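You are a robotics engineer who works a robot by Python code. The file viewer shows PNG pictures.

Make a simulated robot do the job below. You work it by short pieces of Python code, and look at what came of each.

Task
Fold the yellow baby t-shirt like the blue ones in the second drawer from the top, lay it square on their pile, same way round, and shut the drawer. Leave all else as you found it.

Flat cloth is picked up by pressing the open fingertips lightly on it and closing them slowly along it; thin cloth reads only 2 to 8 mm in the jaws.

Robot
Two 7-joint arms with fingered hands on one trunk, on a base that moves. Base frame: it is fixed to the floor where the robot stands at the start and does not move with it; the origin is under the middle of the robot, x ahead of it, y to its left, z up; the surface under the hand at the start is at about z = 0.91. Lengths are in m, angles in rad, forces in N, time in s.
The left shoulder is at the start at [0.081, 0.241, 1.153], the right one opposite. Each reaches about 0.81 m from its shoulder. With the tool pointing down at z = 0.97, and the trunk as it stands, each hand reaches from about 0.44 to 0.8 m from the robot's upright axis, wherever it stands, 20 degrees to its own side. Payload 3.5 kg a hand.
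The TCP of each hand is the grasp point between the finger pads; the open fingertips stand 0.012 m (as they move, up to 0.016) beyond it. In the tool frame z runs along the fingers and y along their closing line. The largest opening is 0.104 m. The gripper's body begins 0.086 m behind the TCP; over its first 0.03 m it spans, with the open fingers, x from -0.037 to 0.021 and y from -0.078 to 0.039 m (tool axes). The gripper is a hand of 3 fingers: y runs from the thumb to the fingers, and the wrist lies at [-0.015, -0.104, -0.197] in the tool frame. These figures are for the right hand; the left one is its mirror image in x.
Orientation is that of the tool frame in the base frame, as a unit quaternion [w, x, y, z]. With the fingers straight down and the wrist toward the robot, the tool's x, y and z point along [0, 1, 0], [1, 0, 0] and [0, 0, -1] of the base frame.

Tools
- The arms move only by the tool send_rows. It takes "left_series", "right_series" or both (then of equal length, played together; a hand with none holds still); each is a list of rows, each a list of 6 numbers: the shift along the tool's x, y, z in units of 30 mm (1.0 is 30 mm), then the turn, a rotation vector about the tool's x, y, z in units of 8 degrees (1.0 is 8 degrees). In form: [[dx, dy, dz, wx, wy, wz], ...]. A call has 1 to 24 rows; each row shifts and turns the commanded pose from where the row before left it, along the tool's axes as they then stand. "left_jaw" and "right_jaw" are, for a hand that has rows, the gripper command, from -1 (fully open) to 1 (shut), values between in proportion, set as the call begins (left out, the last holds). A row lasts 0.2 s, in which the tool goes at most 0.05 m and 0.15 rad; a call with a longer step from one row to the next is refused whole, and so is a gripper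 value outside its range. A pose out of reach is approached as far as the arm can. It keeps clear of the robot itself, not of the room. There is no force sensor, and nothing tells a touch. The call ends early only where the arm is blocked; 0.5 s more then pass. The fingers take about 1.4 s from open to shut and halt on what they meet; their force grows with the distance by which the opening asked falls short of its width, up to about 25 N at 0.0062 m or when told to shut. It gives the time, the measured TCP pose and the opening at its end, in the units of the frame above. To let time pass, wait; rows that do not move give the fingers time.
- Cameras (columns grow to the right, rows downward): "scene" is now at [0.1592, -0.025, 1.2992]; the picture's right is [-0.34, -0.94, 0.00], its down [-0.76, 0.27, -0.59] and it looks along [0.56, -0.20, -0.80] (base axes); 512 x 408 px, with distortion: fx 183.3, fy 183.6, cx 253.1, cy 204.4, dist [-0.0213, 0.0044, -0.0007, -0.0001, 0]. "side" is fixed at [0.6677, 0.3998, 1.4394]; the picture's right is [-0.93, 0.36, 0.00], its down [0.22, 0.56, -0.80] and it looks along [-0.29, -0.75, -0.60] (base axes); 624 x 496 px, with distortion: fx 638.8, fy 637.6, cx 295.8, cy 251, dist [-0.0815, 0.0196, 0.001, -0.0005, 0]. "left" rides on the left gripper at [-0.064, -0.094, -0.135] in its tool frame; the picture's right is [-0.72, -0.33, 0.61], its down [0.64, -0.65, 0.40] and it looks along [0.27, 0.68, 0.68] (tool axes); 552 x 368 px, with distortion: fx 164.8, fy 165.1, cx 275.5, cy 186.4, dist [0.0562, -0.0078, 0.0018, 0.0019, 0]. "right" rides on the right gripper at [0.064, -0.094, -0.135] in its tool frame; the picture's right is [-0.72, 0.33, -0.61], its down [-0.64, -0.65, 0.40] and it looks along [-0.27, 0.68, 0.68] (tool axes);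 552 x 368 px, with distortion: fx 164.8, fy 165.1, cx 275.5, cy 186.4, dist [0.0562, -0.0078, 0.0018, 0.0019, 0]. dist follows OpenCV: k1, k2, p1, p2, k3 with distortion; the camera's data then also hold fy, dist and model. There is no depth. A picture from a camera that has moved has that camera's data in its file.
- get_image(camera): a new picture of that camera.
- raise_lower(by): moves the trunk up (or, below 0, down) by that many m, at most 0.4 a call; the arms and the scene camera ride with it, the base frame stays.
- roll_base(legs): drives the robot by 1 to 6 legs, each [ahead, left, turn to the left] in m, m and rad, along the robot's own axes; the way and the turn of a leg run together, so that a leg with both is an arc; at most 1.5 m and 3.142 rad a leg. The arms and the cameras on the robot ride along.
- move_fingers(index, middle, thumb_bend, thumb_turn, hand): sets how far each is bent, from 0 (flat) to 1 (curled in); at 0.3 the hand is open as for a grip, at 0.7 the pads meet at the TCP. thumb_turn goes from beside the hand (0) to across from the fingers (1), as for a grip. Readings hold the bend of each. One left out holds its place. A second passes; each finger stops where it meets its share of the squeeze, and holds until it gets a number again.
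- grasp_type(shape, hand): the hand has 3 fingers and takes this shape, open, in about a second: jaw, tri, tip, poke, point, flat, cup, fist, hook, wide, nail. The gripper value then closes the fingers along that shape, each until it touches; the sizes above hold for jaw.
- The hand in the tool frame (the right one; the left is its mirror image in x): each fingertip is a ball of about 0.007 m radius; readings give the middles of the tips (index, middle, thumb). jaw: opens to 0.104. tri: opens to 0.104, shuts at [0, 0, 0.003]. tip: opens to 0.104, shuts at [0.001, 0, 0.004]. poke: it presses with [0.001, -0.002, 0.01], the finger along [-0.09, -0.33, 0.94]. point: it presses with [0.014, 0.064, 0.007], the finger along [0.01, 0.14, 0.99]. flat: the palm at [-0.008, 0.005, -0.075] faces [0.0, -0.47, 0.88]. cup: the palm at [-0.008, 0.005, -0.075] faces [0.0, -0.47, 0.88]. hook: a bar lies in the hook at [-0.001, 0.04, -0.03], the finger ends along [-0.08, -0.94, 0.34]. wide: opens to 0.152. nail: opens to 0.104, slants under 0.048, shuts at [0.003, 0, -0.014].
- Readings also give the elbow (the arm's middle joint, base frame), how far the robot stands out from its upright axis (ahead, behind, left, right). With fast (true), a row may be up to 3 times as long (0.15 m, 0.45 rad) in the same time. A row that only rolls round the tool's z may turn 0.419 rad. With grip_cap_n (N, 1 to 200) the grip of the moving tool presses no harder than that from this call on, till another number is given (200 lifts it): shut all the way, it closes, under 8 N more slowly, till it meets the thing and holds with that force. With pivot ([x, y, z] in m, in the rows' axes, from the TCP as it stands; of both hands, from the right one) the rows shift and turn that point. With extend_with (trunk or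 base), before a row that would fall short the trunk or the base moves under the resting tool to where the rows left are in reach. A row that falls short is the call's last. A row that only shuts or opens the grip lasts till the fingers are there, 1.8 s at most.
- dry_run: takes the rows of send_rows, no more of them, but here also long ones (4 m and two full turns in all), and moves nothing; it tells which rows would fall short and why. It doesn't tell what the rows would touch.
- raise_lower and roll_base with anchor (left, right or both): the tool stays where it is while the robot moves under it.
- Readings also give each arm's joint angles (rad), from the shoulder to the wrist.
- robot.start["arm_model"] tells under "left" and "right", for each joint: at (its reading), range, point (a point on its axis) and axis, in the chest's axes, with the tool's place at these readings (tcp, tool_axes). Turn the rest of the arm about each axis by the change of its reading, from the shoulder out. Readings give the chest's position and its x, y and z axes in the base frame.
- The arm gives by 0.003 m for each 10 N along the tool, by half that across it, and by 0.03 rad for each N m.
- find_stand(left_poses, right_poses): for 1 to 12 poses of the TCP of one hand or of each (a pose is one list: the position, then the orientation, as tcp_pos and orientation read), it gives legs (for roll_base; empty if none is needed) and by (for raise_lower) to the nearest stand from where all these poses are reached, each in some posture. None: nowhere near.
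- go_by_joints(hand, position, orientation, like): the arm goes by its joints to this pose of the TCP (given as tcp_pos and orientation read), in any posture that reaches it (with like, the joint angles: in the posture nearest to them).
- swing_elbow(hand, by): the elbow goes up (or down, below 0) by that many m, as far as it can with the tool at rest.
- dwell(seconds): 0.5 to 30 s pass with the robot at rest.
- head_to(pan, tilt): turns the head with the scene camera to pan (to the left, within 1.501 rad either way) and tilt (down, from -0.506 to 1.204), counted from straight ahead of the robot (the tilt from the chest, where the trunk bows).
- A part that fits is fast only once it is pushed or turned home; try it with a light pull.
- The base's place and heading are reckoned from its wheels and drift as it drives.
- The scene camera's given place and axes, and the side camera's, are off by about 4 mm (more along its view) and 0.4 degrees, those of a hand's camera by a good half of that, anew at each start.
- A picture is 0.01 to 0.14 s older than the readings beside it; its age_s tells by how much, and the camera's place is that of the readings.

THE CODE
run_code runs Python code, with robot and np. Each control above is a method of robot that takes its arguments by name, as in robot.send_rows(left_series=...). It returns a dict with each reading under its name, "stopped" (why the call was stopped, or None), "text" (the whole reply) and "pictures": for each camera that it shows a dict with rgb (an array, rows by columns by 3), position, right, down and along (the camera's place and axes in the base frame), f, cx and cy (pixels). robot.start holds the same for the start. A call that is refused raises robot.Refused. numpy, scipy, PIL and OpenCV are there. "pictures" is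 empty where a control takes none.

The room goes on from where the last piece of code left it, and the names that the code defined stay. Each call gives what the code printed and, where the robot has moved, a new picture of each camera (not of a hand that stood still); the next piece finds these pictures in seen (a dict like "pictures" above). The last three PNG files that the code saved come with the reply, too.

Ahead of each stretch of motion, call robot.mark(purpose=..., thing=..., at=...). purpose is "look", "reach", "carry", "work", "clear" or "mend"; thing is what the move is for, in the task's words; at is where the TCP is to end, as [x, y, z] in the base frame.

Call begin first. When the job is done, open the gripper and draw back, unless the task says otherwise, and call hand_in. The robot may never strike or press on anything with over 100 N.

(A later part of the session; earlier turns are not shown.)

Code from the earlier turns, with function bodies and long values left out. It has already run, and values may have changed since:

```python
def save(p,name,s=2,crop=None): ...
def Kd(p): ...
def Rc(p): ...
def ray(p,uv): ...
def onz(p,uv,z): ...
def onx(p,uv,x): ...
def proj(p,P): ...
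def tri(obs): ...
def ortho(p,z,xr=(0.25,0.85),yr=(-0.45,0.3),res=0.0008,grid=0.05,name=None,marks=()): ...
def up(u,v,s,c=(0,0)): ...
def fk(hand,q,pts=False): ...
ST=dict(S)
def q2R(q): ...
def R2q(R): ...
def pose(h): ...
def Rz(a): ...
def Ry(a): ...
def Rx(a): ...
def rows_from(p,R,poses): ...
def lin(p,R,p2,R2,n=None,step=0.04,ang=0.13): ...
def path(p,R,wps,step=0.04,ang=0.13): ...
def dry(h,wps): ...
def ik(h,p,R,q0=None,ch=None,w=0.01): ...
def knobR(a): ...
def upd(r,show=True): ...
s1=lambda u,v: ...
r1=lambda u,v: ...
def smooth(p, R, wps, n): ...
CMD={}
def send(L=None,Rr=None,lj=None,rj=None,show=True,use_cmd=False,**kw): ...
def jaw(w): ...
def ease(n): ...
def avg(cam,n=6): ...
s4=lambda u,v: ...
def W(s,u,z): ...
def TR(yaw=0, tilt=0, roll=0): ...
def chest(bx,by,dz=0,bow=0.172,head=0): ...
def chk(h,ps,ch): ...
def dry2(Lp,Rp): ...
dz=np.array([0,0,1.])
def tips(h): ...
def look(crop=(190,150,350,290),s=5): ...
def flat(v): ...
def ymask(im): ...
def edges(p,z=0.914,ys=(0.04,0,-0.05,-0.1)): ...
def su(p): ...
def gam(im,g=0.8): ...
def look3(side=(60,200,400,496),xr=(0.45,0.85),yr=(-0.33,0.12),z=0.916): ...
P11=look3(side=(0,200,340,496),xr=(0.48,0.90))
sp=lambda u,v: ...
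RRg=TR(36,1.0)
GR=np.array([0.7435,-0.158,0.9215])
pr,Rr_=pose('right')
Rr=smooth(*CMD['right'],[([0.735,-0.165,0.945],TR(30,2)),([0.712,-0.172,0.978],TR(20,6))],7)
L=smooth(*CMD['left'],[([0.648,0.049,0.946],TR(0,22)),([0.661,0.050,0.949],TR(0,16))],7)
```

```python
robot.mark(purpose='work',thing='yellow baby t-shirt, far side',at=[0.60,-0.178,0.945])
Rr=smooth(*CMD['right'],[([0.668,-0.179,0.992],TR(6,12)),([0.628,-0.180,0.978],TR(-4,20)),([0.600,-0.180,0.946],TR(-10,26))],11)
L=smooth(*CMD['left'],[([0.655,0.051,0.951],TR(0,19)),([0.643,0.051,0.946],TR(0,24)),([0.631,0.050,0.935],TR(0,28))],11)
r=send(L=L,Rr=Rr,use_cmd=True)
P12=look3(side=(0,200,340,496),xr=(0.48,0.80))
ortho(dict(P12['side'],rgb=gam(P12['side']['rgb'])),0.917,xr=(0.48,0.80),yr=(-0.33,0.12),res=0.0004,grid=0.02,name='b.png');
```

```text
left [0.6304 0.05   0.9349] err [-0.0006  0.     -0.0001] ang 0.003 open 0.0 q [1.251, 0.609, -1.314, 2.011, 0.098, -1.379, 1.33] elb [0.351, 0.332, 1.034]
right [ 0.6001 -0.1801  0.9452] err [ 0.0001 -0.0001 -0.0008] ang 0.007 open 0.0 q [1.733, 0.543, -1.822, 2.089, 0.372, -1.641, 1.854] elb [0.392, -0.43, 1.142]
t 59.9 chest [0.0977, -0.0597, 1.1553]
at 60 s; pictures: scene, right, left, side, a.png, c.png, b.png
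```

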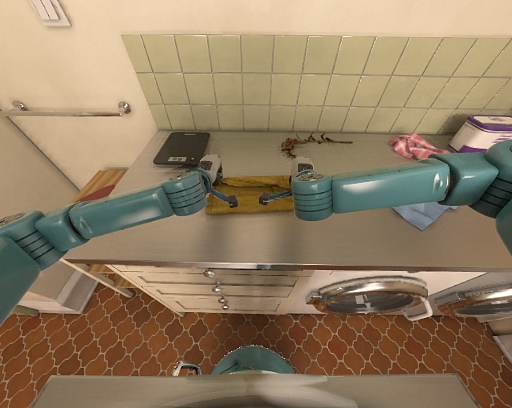

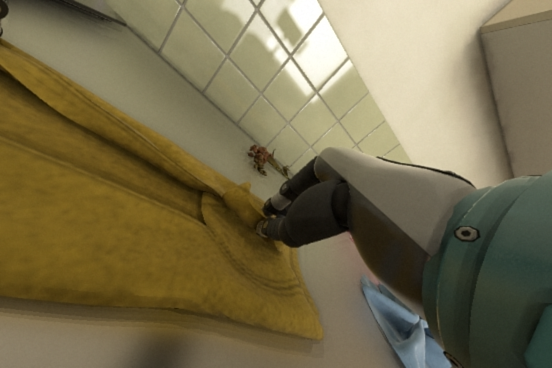

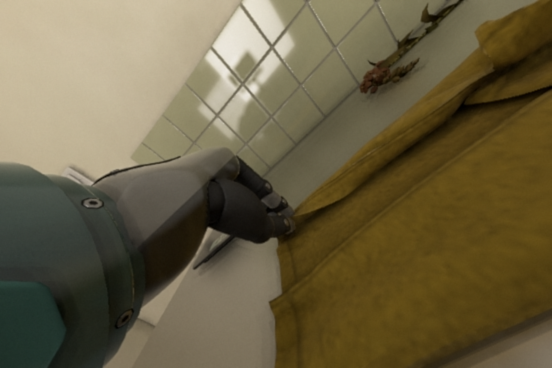

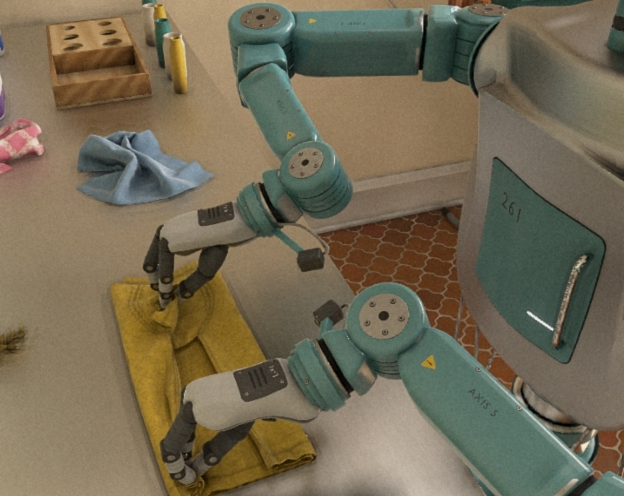

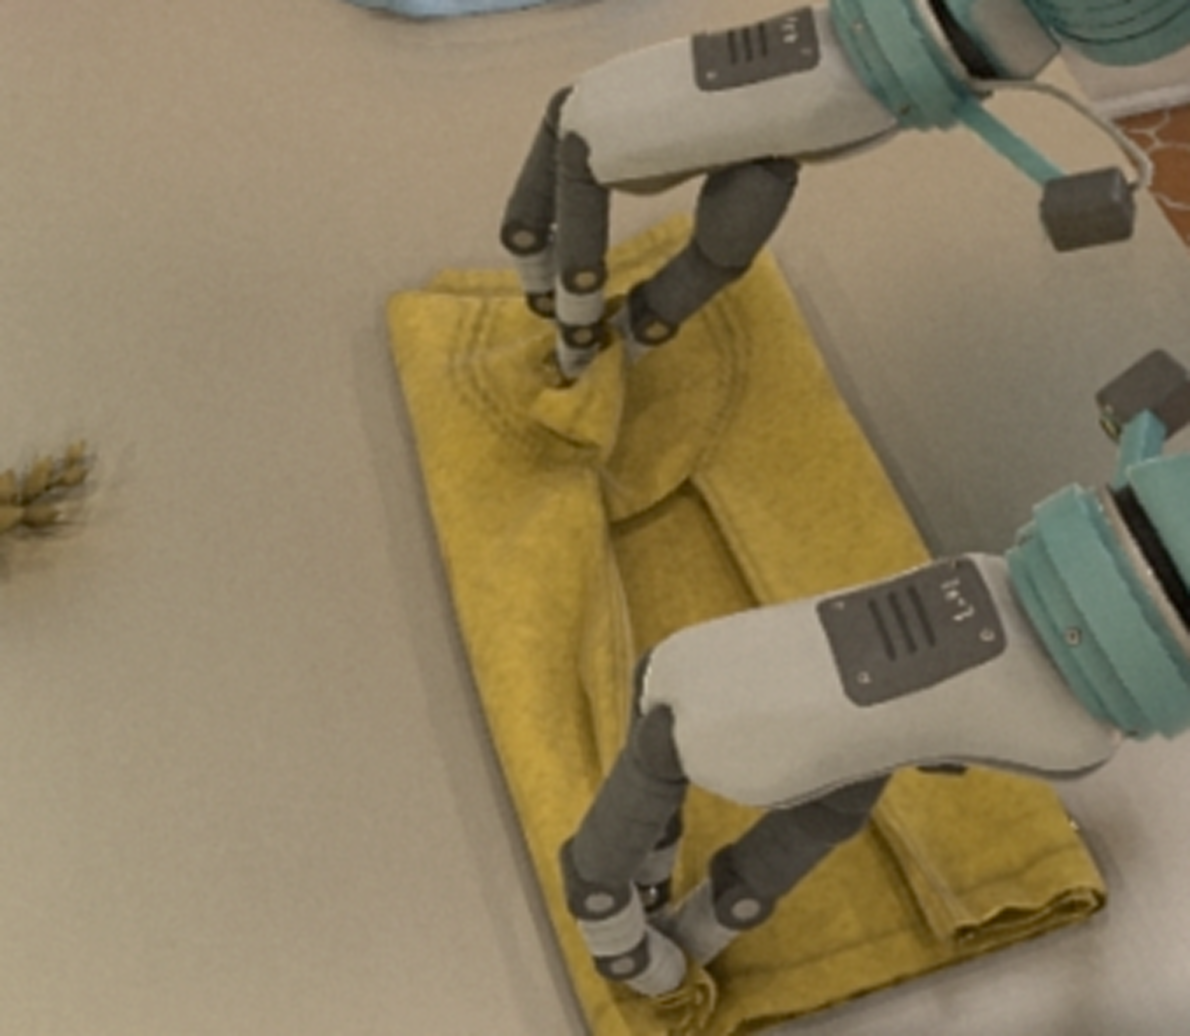

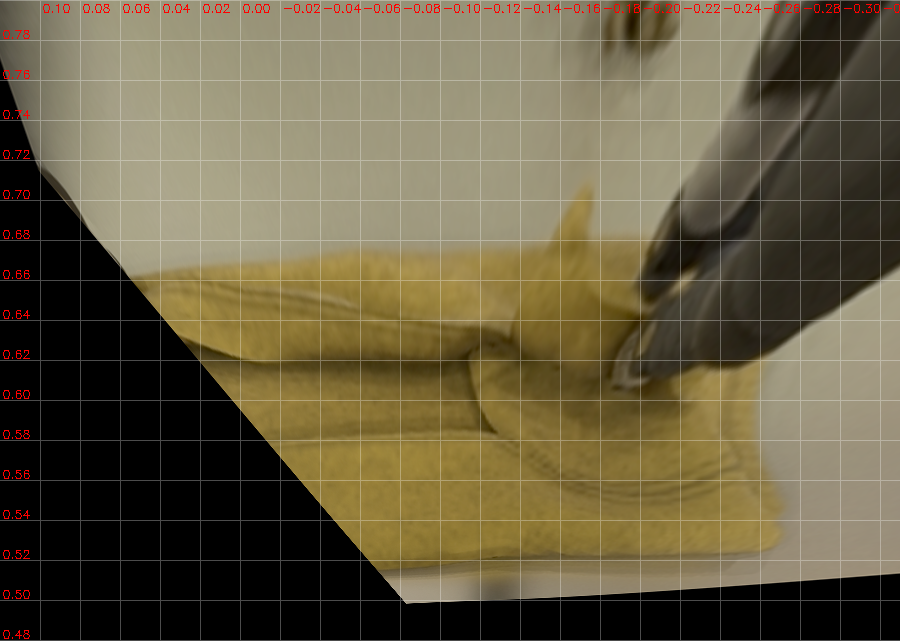

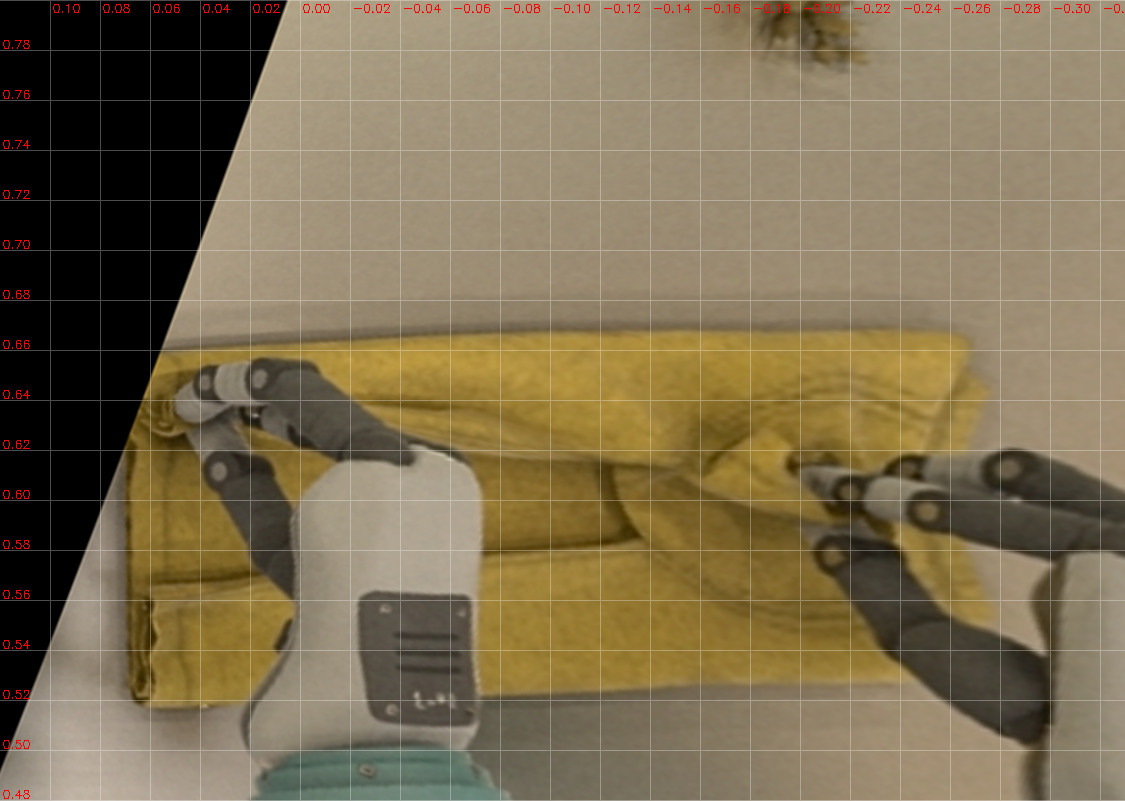

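```python
robot.mark(purpose='clear',thing='yellow baby t-shirt, far side',at=[0.615,0.05,0.934])
L=lin(*CMD['left'],[0.617,0.050,0.935],TR(0,4),4)
Rr=lin(*CMD['right'],[0.586,-0.178,0.943],TR(-10,2),4)
r=send(L=L,Rr=Rr,use_cmd=True,lj=jaw(0.034),rj=jaw(0.038))
P13=look3(side=(0,200,340,496),xr=(0.48,0.80));print(tips('left'),tips('right'))
save(gam(P13['side']['rgb']),'a.png',5,(90,260,330,496))
save(gam(P13['right']['rgb'],0.6),'c.png',4,(60,100,340,330))
save(gam(P13['left']['rgb'],0.6),'b.png',3.6,(230,0,552,290))
```

```text
left [0.6167 0.0499 0.9355] err [-0.0003 -0.0001  0.0005] ang 0.005 open 0.0347 q [1.386, 0.534, -1.215, 1.824, 0.66, -1.494, 1.121] elb [0.374, 0.313, 1.068]
right [ 0.5863 -0.1782  0.9425] err [ 0.0003 -0.0002 -0.0005] ang 0.008 open 0.0384 q [1.768, 0.567, -1.658, 1.918, 0.892, -1.501, 1.602] elb [0.389, -0.436, 1.158]
t 61.3 chest [0.0968, -0.0597, 1.1569]
[[0.6407 0.0437 0.9338]
 [0.6417 0.0595 0.9337]
 [0.5923 0.0505 0.9307]] [[ 0.6126 -0.177   0.9386]
 [ 0.6097 -0.1944  0.939 ]
 [ 0.5595 -0.1731  0.939 ]]
at 61 s; pictures: scene, right, left, side, a.png, c.png, b.png
```

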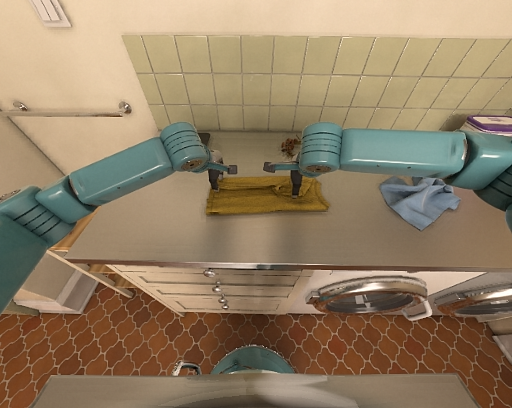

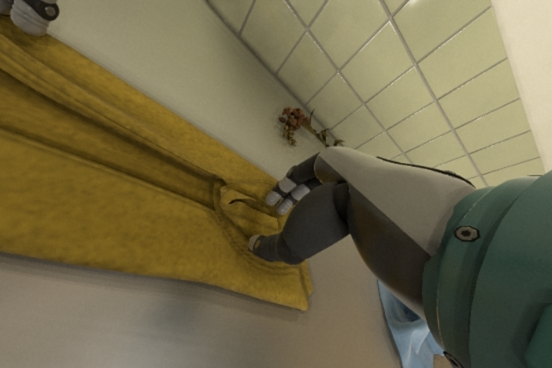

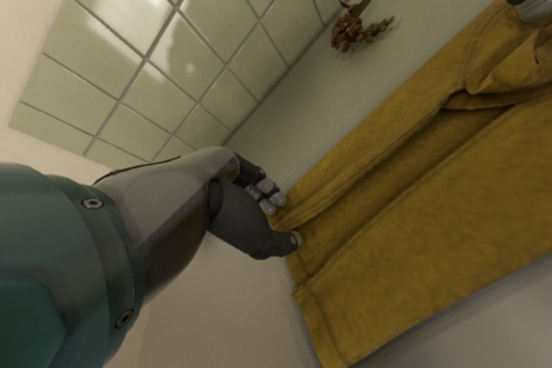

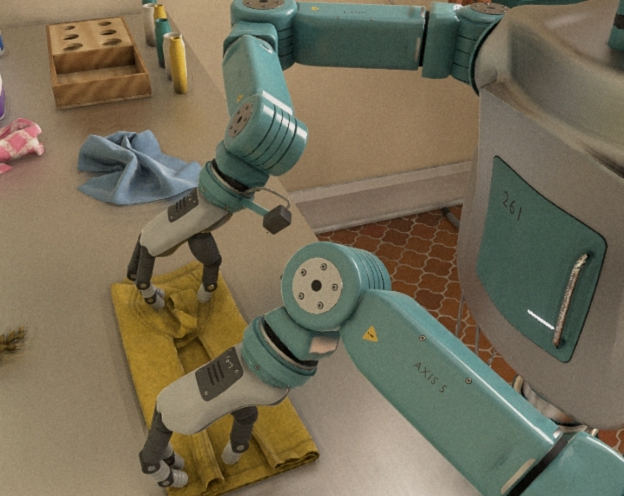

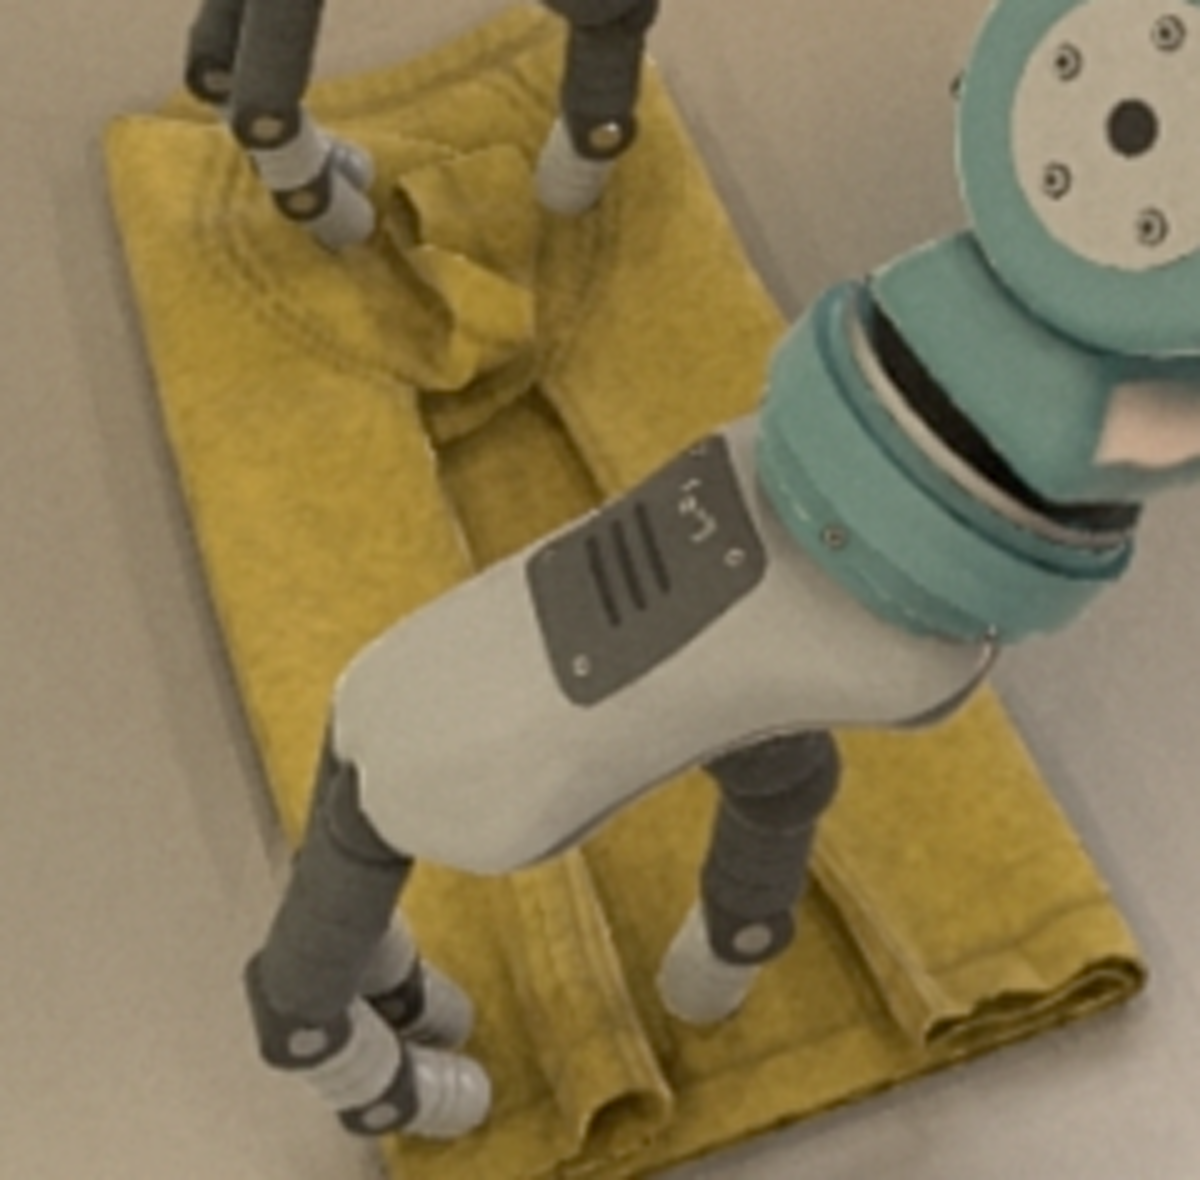

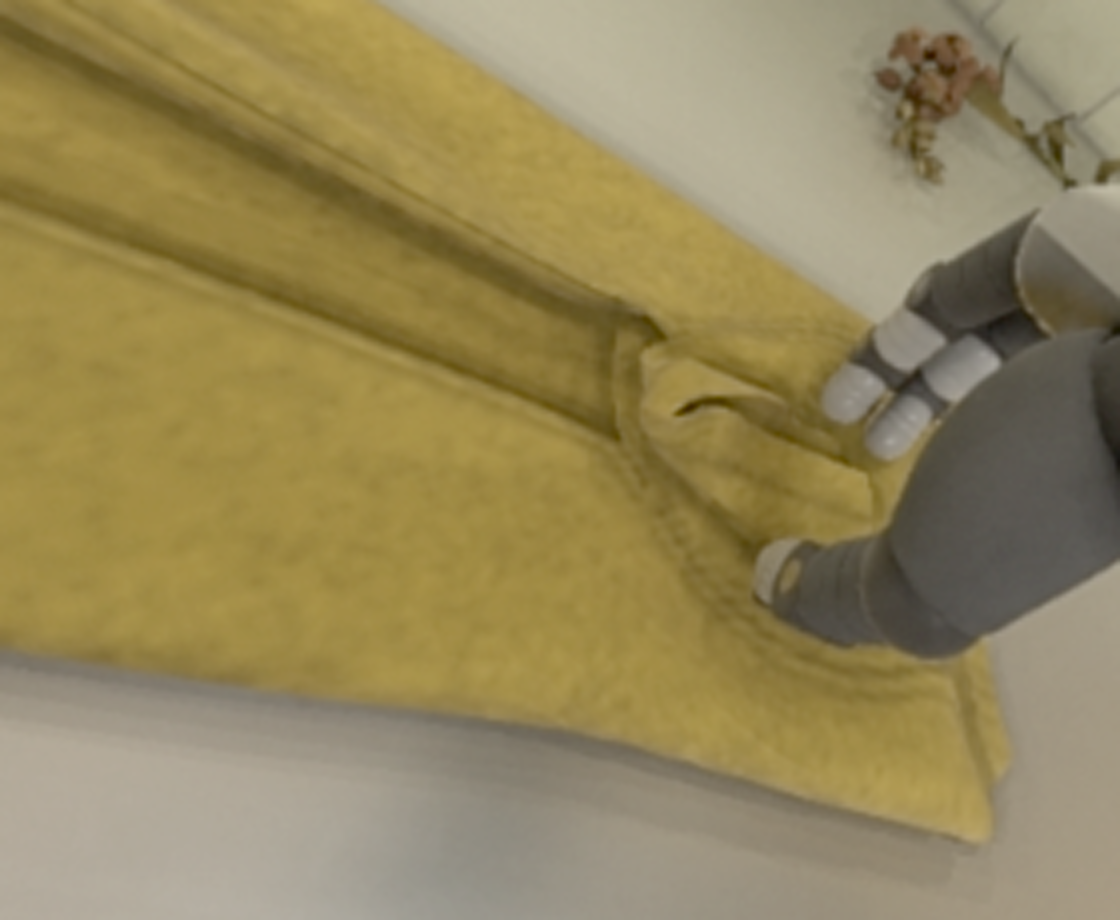

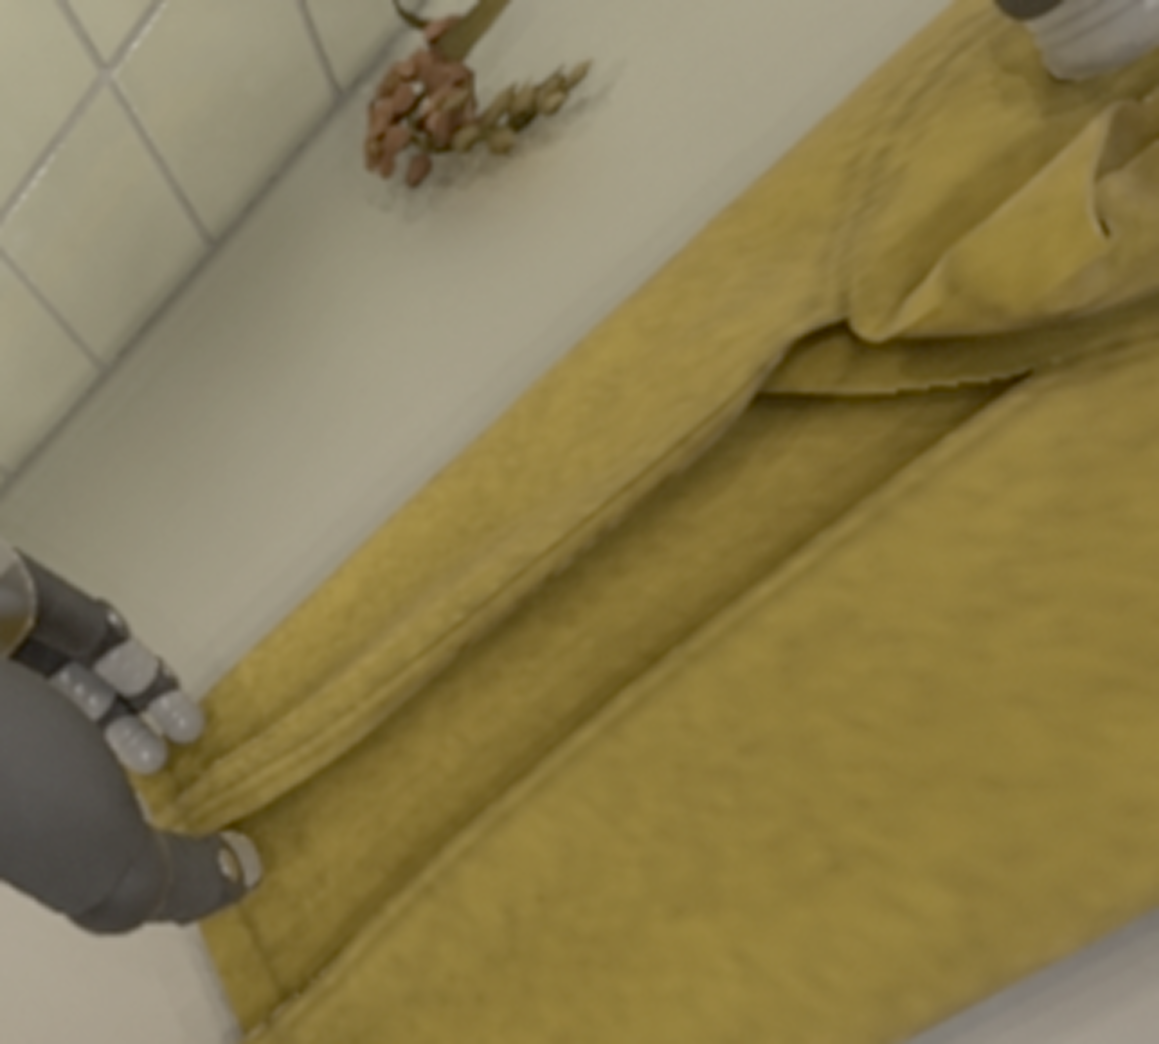

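```python
robot.mark(purpose='work',thing='yellow baby t-shirt, far flap and sleeve',at=[0.50,-0.165,0.97])
p0,R0=CMD['right'];dd=np.array([-0.98,0.18,0])
Rr=smooth(p0,R0,[(p0+dd*0.008-dz*0.003,TR(-10,-3)),(p0+dd*0.04-dz*0.0035,TR(-10,-5)),(p0+dd*0.072-dz*0.003,TR(-10,-5)),(p0+dd*0.085+dz*0.025,TR(-8,-3))],12)
p1,R1=CMD['left'];d1=np.array([-1.,0,0])
L=smooth(p1,R1,[(p1+d1*0.006-dz*0.002,TR(0,-3)),(p1+d1*0.025-dz*0.002,TR(0,-6)),(p1+d1*0.042-dz*0.002,TR(0,-6)),(p1+d1*0.05+dz*0.028,TR(0,-3))],12)
print(dry2(L,Rr)[:100])
r=send(L=L,Rr=Rr,use_cmd=True)
P14=look3(side=(0,200,340,496),xr=(0.48,0.80))
save(gam(P14['side']['rgb']),'a.png',5,(90,250,330,496))
```

```text
every row is in reach
left fingertips at the last pose, as now bent (base frame): [[0.591, 0.043, 0.
left [0.5666 0.0494 0.963 ] err [-0.0004 -0.0006 -0.    ] ang 0.002 open 0.0347 q [1.438, 0.55, -1.164, 1.943, 0.841, -1.676, 1.161] elb [0.377, 0.317, 1.083]
right [ 0.5031 -0.1628  0.9671] err [ 0.0004 -0.0001 -0.0009] ang 0.010 open 0.0384 q [1.815, 0.586, -1.587, 2.169, 1.058, -1.658, 1.735] elb [0.385, -0.442, 1.172]
t 64.2 chest [0.0972, -0.0597, 1.1568]
at 64 s; pictures: scene, right, left, side, b.png, c.png, a.png
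```

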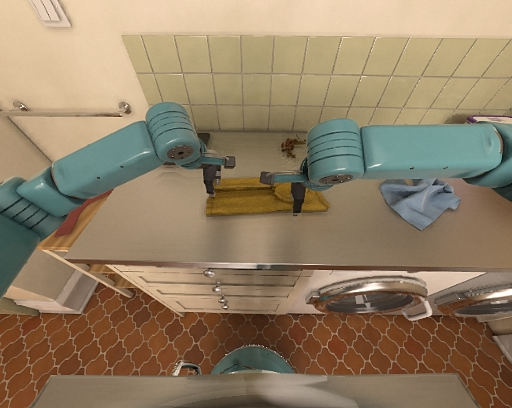

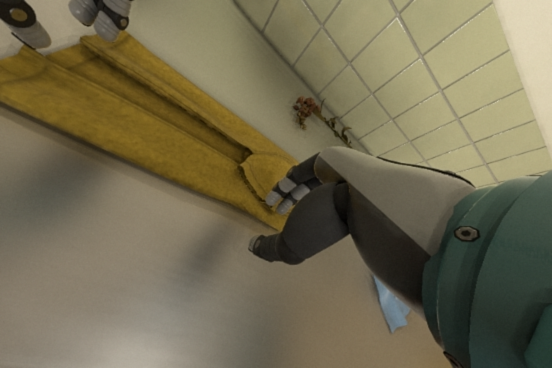

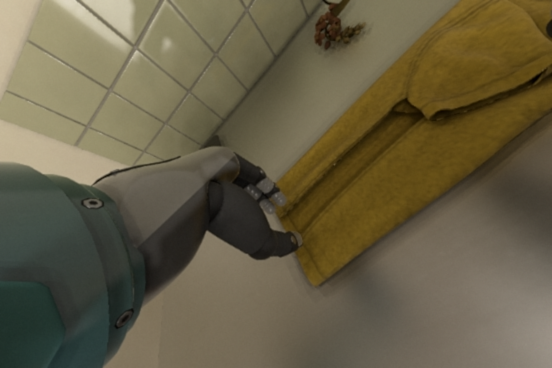

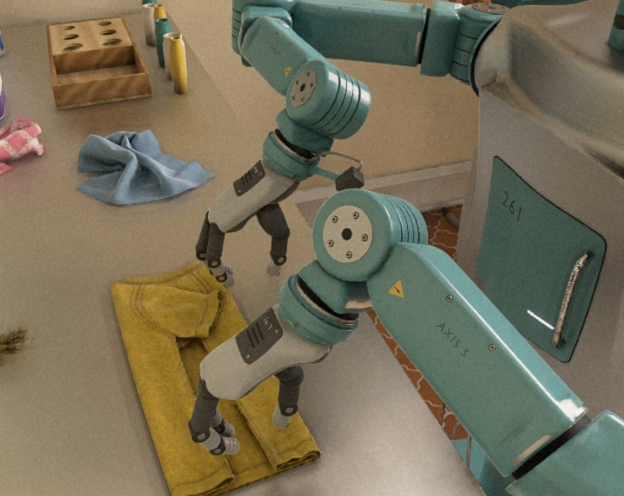

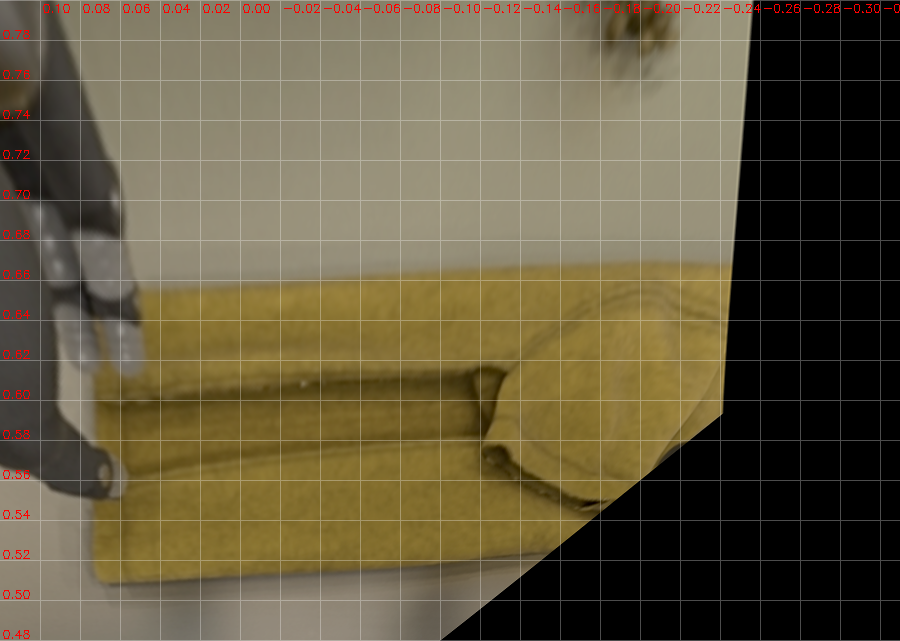

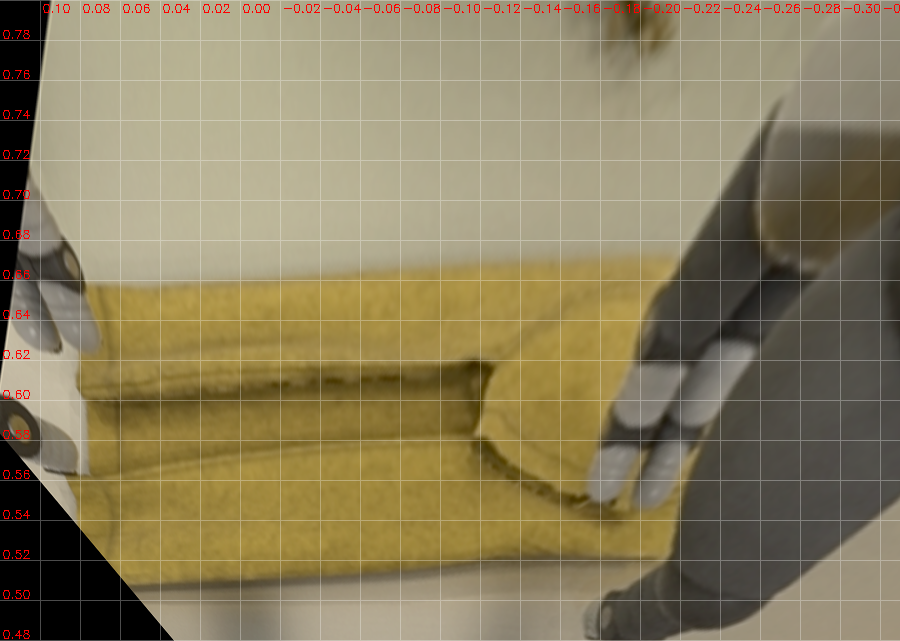

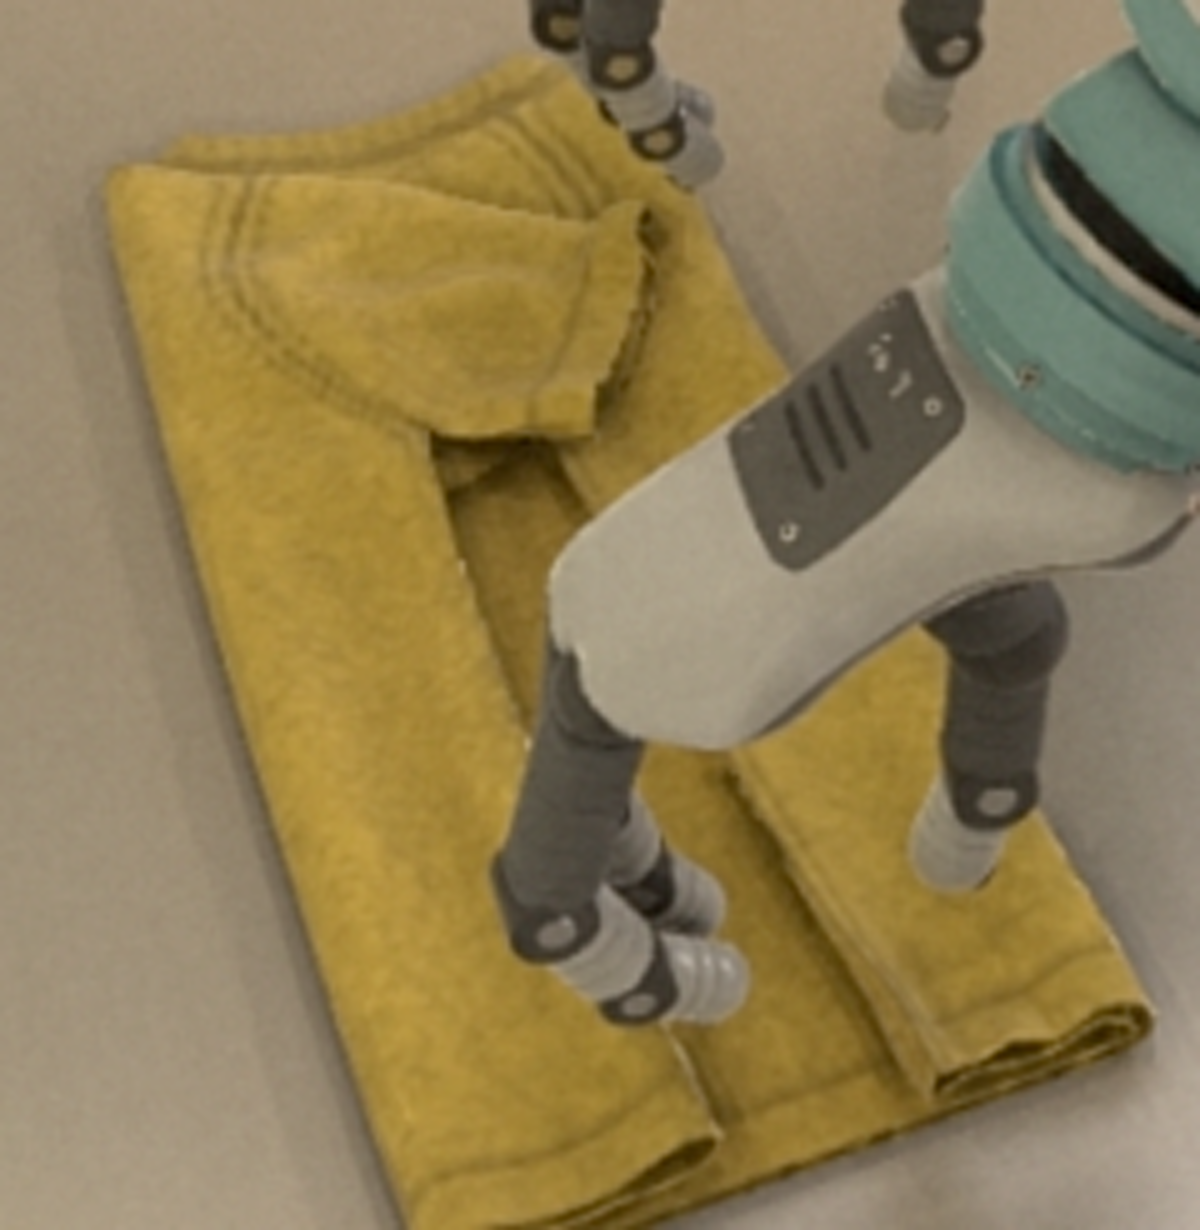

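```python
ortho(dict(P14['side'],rgb=gam(P14['side']['rgb'])),0.917,xr=(0.48,0.72),yr=(-0.33,0.12),res=0.00035,grid=0.02,name='a.png')
ortho(dict(P14['scene'],rgb=gam(P14['scene']['rgb'])),0.917,xr=(0.48,0.72),yr=(-0.33,0.12),res=0.00035,grid=0.02,name='b.png')
def seq(x,yaw,sign):
    out=[]
    for y,z,t in[(-0.245,0.923,0),(-0.20,1.0,5),(-0.10,1.06,12),(-0.01,1.0,20),(0.045,0.945,25)]:
        out.append((np.array([x,y,z]),TR(yaw,sign*t)))
    return out
for name,xl,xr in[('L near',0.537,0.647),('L far',0.647,0.537)]:
  for bx,by in[(0.035,-0.06),(0.10,-0.06),(0.10,0.0),(0.10,-0.12)]:
    ch=chest(bx,by);print(name,bx,by)
    for h,ps in(('left',seq(xl,-86,1)),('right',seq(xr,94,-1))):
        q=ST[h+'_joint angles'];o=[]
        for p,R in ps:
            q,e,Pp=ik(h,p,R,q,ch);o.append('e%.3f q4 %.2f q6 %.2f q7 %.2f'%(e,q[3],q[5],q[6]))
        print('  ',h,' | '.join(o))
```

```text
L near 0.035 -0.06
   left e0.000 q4 0.99 q6 -1.24 q7 -0.48 | e0.000 q4 1.26 q6 -1.35 q7 -0.39 | e0.000 q4 1.54 q6 -1.45 q7 -0.39 | e0.000 q4 1.69 q6 -1.38 q7 -0.63 | e0.000 q4 1.65 q6 -1.35 q7 -0.89
   right e0.000 q4 0.84 q6 -1.55 q7 -1.28 | e0.000 q4 0.85 q6 -1.63 q7 -1.09 | e0.000 q4 0.43 q6 -1.68 q7 -1.07 | e0.018 q4 0.20 q6 -1.51 q7 -1.06 | e0.039 q4 0.30 q6 -1.32 q7 -0.93
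L near 0.1 -0.06
   left e0.000 q4 1.36 q6 -1.24 q7 -0.19 | e0.000 q4 1.58 q6 -1.32 q7 -0.13 | e0.000 q4 1.84 q6 -1.39 q7 -0.17 | e0.000 q4 1.99 q6 -1.27 q7 -0.46 | e0.000 q4 1.96 q6 -1.21 q7 -0.78
   right e0.000 q4 1.35 q6 -1.46 q7 -1.03 | e0.000 q4 1.36 q6 -1.58 q7 -0.82 | e0.000 q4 1.15 q6 -1.65 q7 -0.65 | e0.000 q4 0.85 q6 -1.58 q7 -0.66 | e0.005 q4 0.43 q6 -1.43 q7 -0.80
L near 0.1 0.0
   left e0.000 q4 1.07 q6 -1.20 q7 -0.27 | e0.000 q4 1.37 q6 -1.30 q7 -0.16 | e0.000 q4 1.72 q6 -1.38 q7 -0.13 | e0.000 q4 1.95 q6 -1.27 q7 -0.36 | e0.000 q4 1.97 q6 -1.18 q7 -0.64
   right e0.000 q4 1.29 q6 -1.53 q7 -1.16 | e0.000 q4 1.35 q6 -1.63 q7 -0.93 | e0.000 q4 1.25 q6 -1.70 q7 -0.70 | e0.000 q4 1.09 q6 -1.62 q7 -0.63 | e0.000 q4 0.83 q6 -1.55 q7 -0.67
L near 0.1 -0.12
   left e0.000 q4 1.58 q6 -1.27 q7 -0.18 | e0.000 q4 1.75 q6 -1.35 q7 -0.15 | e0.000 q4 1.92 q6 -1.40 q7 -0.24 | e0.000 q4 1.99 q6 -1.30 q7 -0.59 | e0.000 q4 1.90 q6 -1.26 q7 -0.93
   right e0.000 q4 1.37 q6 -1.41 q7 -0.92 | e0.000 q4 1.32 q6 -1.52 q7 -0.74 | e0.000 q4 1.00 q6 -1.61 q7 -0.64 | e0.002 q4 0.38 q6 -1.48 q7 -0.83 | e0.033 q4 0.56 q6 -1.30 q7 -0.66
L far 0.035 -0.06
   left e0.032 q4 0.28 q6 -1.00 q7 -0.99 | e0.012 q4 0.20 q6 -1.20 q7 -1.06 | e0.013 q4 0.03 q6 -1.48 q7 -1.25 | e0.028 q4 0.03 q6 -1.58 q7 -1.50 | e0.024 q4 0.03 q6 -1.61 q7 -1.68
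   right e0.000 q4 1.61 q6 -1.39 q7 -0.92 | e0.000 q4 1.61 q6 -1.52 q7 -0.69 | e0.000 q4 1.43 q6 -1.62 q7 -0.48 | e0.000 q4 1.19 q6 -1.56 q7 -0.44 | e0.000 q4 0.87 q6 -1.51 q7 -0.51
L far 0.1 -0.06
   left e0.000 q4 0.54 q6 -1.23 q7 -0.78 | e0.000 q4 0.95 q6 -1.37 q7 -0.61 | e0.000 q4 1.28 q6 -1.50 q7 -0.57 | e0.000 q4 1.44 q6 -1.46 q7 -0.77 | e0.000 q4 1.40 q6 -1.45 q7 -1.00
   right e0.000 q4 1.92 q6 -1.26 q7 -0.80 | e0.000 q4 1.93 q6 -1.42 q7 -0.52 | e0.000 q4 1.75 q6 -1.53 q7 -0.26 | e0.000 q4 1.53 q6 -1.49 q7 -0.19 | e0.000 q4 1.28 q6 -1.46 q7 -0.22
L far 0.1 0.0
   left e0.026 q4 0.55 q6 -0.91 q7 -0.70 | e0.000 q4 0.56 q6 -1.08 q7 -0.74 | e0.000 q4 1.14 q6 -1.04 q7 -0.61 | e0.000 q4 1.40 q6 -0.94 q7 -0.81 | e0.000 q4 1.41 q6 -0.94 q7 -1.06
   right e0.000 q4 1.87 q6 -1.29 q7 -0.98 | e0.000 q4 1.92 q6 -1.44 q7 -0.68 | e0.000 q4 1.82 q6 -1.55 q7 -0.35 | e0.000 q4 1.69 q6 -1.50 q7 -0.21 | e0.000 q4 1.51 q6 -1.47 q7 -0.19
L far 0.1 -0.12
   left e0.000 q4 0.94 q6 -1.30 q7 -0.65 | e0.000 q4 1.16 q6 -1.41 q7 -0.57 | e0.000 q4 1.36 q6 -1.52 q7 -0.60 | e0.000 q4 1.44 q6 -1.49 q7 -0.85 | e0.000 q4 1.35 q6 -1.50 q7 -1.09
   right e0.000 q4 1.94 q6 -1.22 q7 -0.63 | e0.000 q4 1.90 q6 -1.38 q7 -0.39 | e0.000 q4 1.63 q6 -1.50 q7 -0.21 | e0.000 q4 1.31 q6 -1.47 q7 -0.21 | e0.000 q4 0.95 q6 -1.44 q7 -0.31
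at 64 s; pictures: a.png, b.png
```

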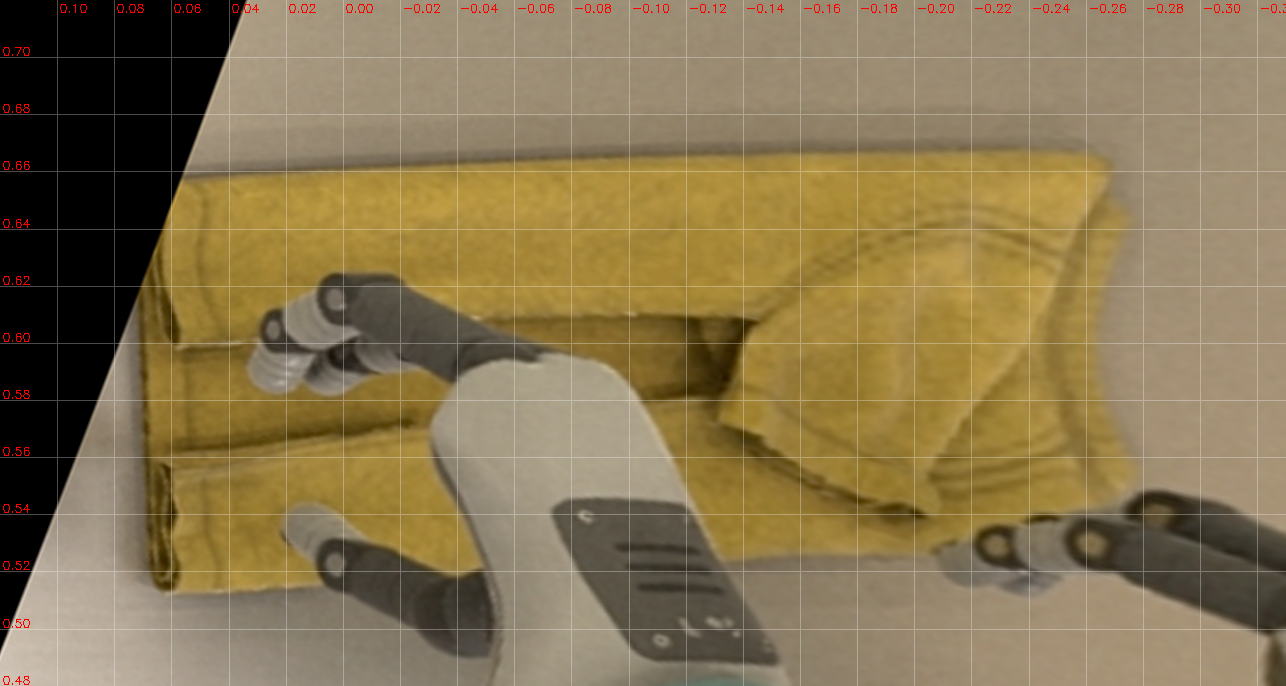

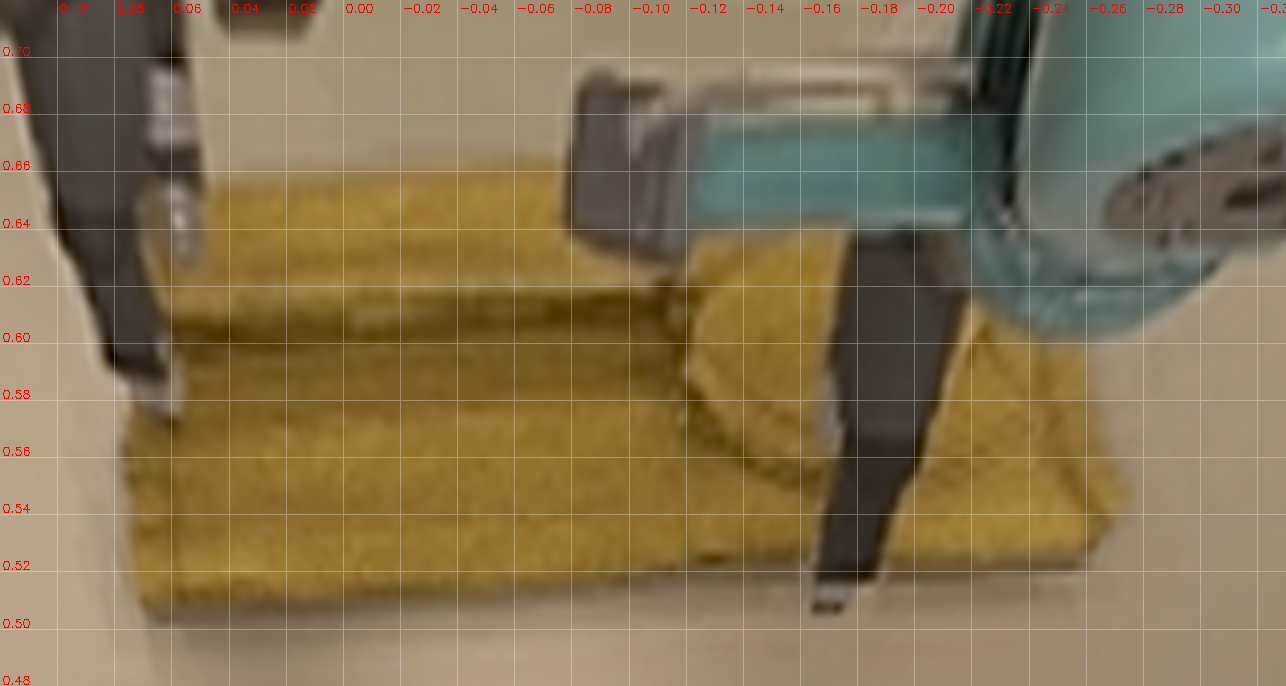

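```python
robot.mark(purpose='reach',thing='yellow baby t-shirt, shoulder corners',at=[0.54,-0.25,0.924])
r=upd(robot.roll_base(legs=[[0.065,0.06,0]]))
RLg=TR(-86.6,1.0);RRg=TR(93.4,1.5)
GL=np.array([0.540,-0.252,0.9215]);GR=np.array([0.642,-0.252,0.9215])
pl,Rl=pose('left');pr,Rr_=pose('right')
Lpre=smooth(pl,Rl,[([0.565,-0.02,0.972],TR(-45,0)),([0.535,-0.17,0.972],TR(-78,0)),(GL+dz*0.04,RLg)],17)
Rpre=smooth(pr,Rr_,[([0.615,-0.20,0.975],TR(48,0)),(GR+dz*0.04,RRg)],15);Rpre+=[Rpre[-1]]*2
def foldarc(x0,x1,yaw,sign,yend=0.042):
    out=[]
    for f,y,z,t in[(0.05,-0.228,0.962,0),(0.2,-0.18,1.012,4),(0.48,-0.10,1.045,12),(0.78,-0.02,1.015,20),(1,yend,0.948,26)]:
        out.append((np.array([x0+(x1-x0)*f,y,z]),TR(yaw,sign*t)))
    return out
La=[Lpre[i] for i in(2,5,8,11,14,16)]+[(GL,RLg)]+foldarc(0.540,0.532,-86.6,1)
Ra=[Rpre[i] for i in(2,5,8,11,14,16)]+[(GR,RRg)]+foldarc(0.642,0.634,93.4,-1)
print(dry2(La,Ra))
P15={c:avg(c,2) for c in('scene','side','left','right')}
ortho(dict(P15['scene'],rgb=gam(P15['scene']['rgb'])),0.917,xr=(0.48,0.72),yr=(-0.33,0.12),res=0.00035,grid=0.02,name='a.png')
ortho(dict(P15['right'],rgb=gam(P15['right']['rgb'])),0.917,xr=(0.48,0.72),yr=(-0.33,0.12),res=0.00035,grid=0.02,name='b.png');
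```

```text
left [0.6303, 0.111, 0.9626] [-0.018, 0.715, 0.698, -0.02] open 0.0347 q [1.438, 0.548, -1.164, 1.943, 0.841, -1.676, 1.161]
right [0.5673, -0.1013, 0.9672] [-0.024, 0.763, 0.646, -0.019] open 0.0384 q [1.815, 0.586, -1.587, 2.168, 1.059, -1.658, 1.735]
base [0.1027, 0.0031, 0.005] chest [0.1611, 0.0008, 1.1567] t 65.6
every row is in reach
left fingertips at the last pose, as now bent (base frame): [[0.527, 0.018, 0.955], [0.544, 0.019, 0.955], [0.531, 0.063, 0.935]]
right fingertips at the last pose, as now bent (base frame): [[0.628, 0.064, 0.934], [0.645, 0.064, 0.934], [0.635, 0.017, 0.958]]
at 66 s; pictures: scene, right, left, side, a.png, b.png
```

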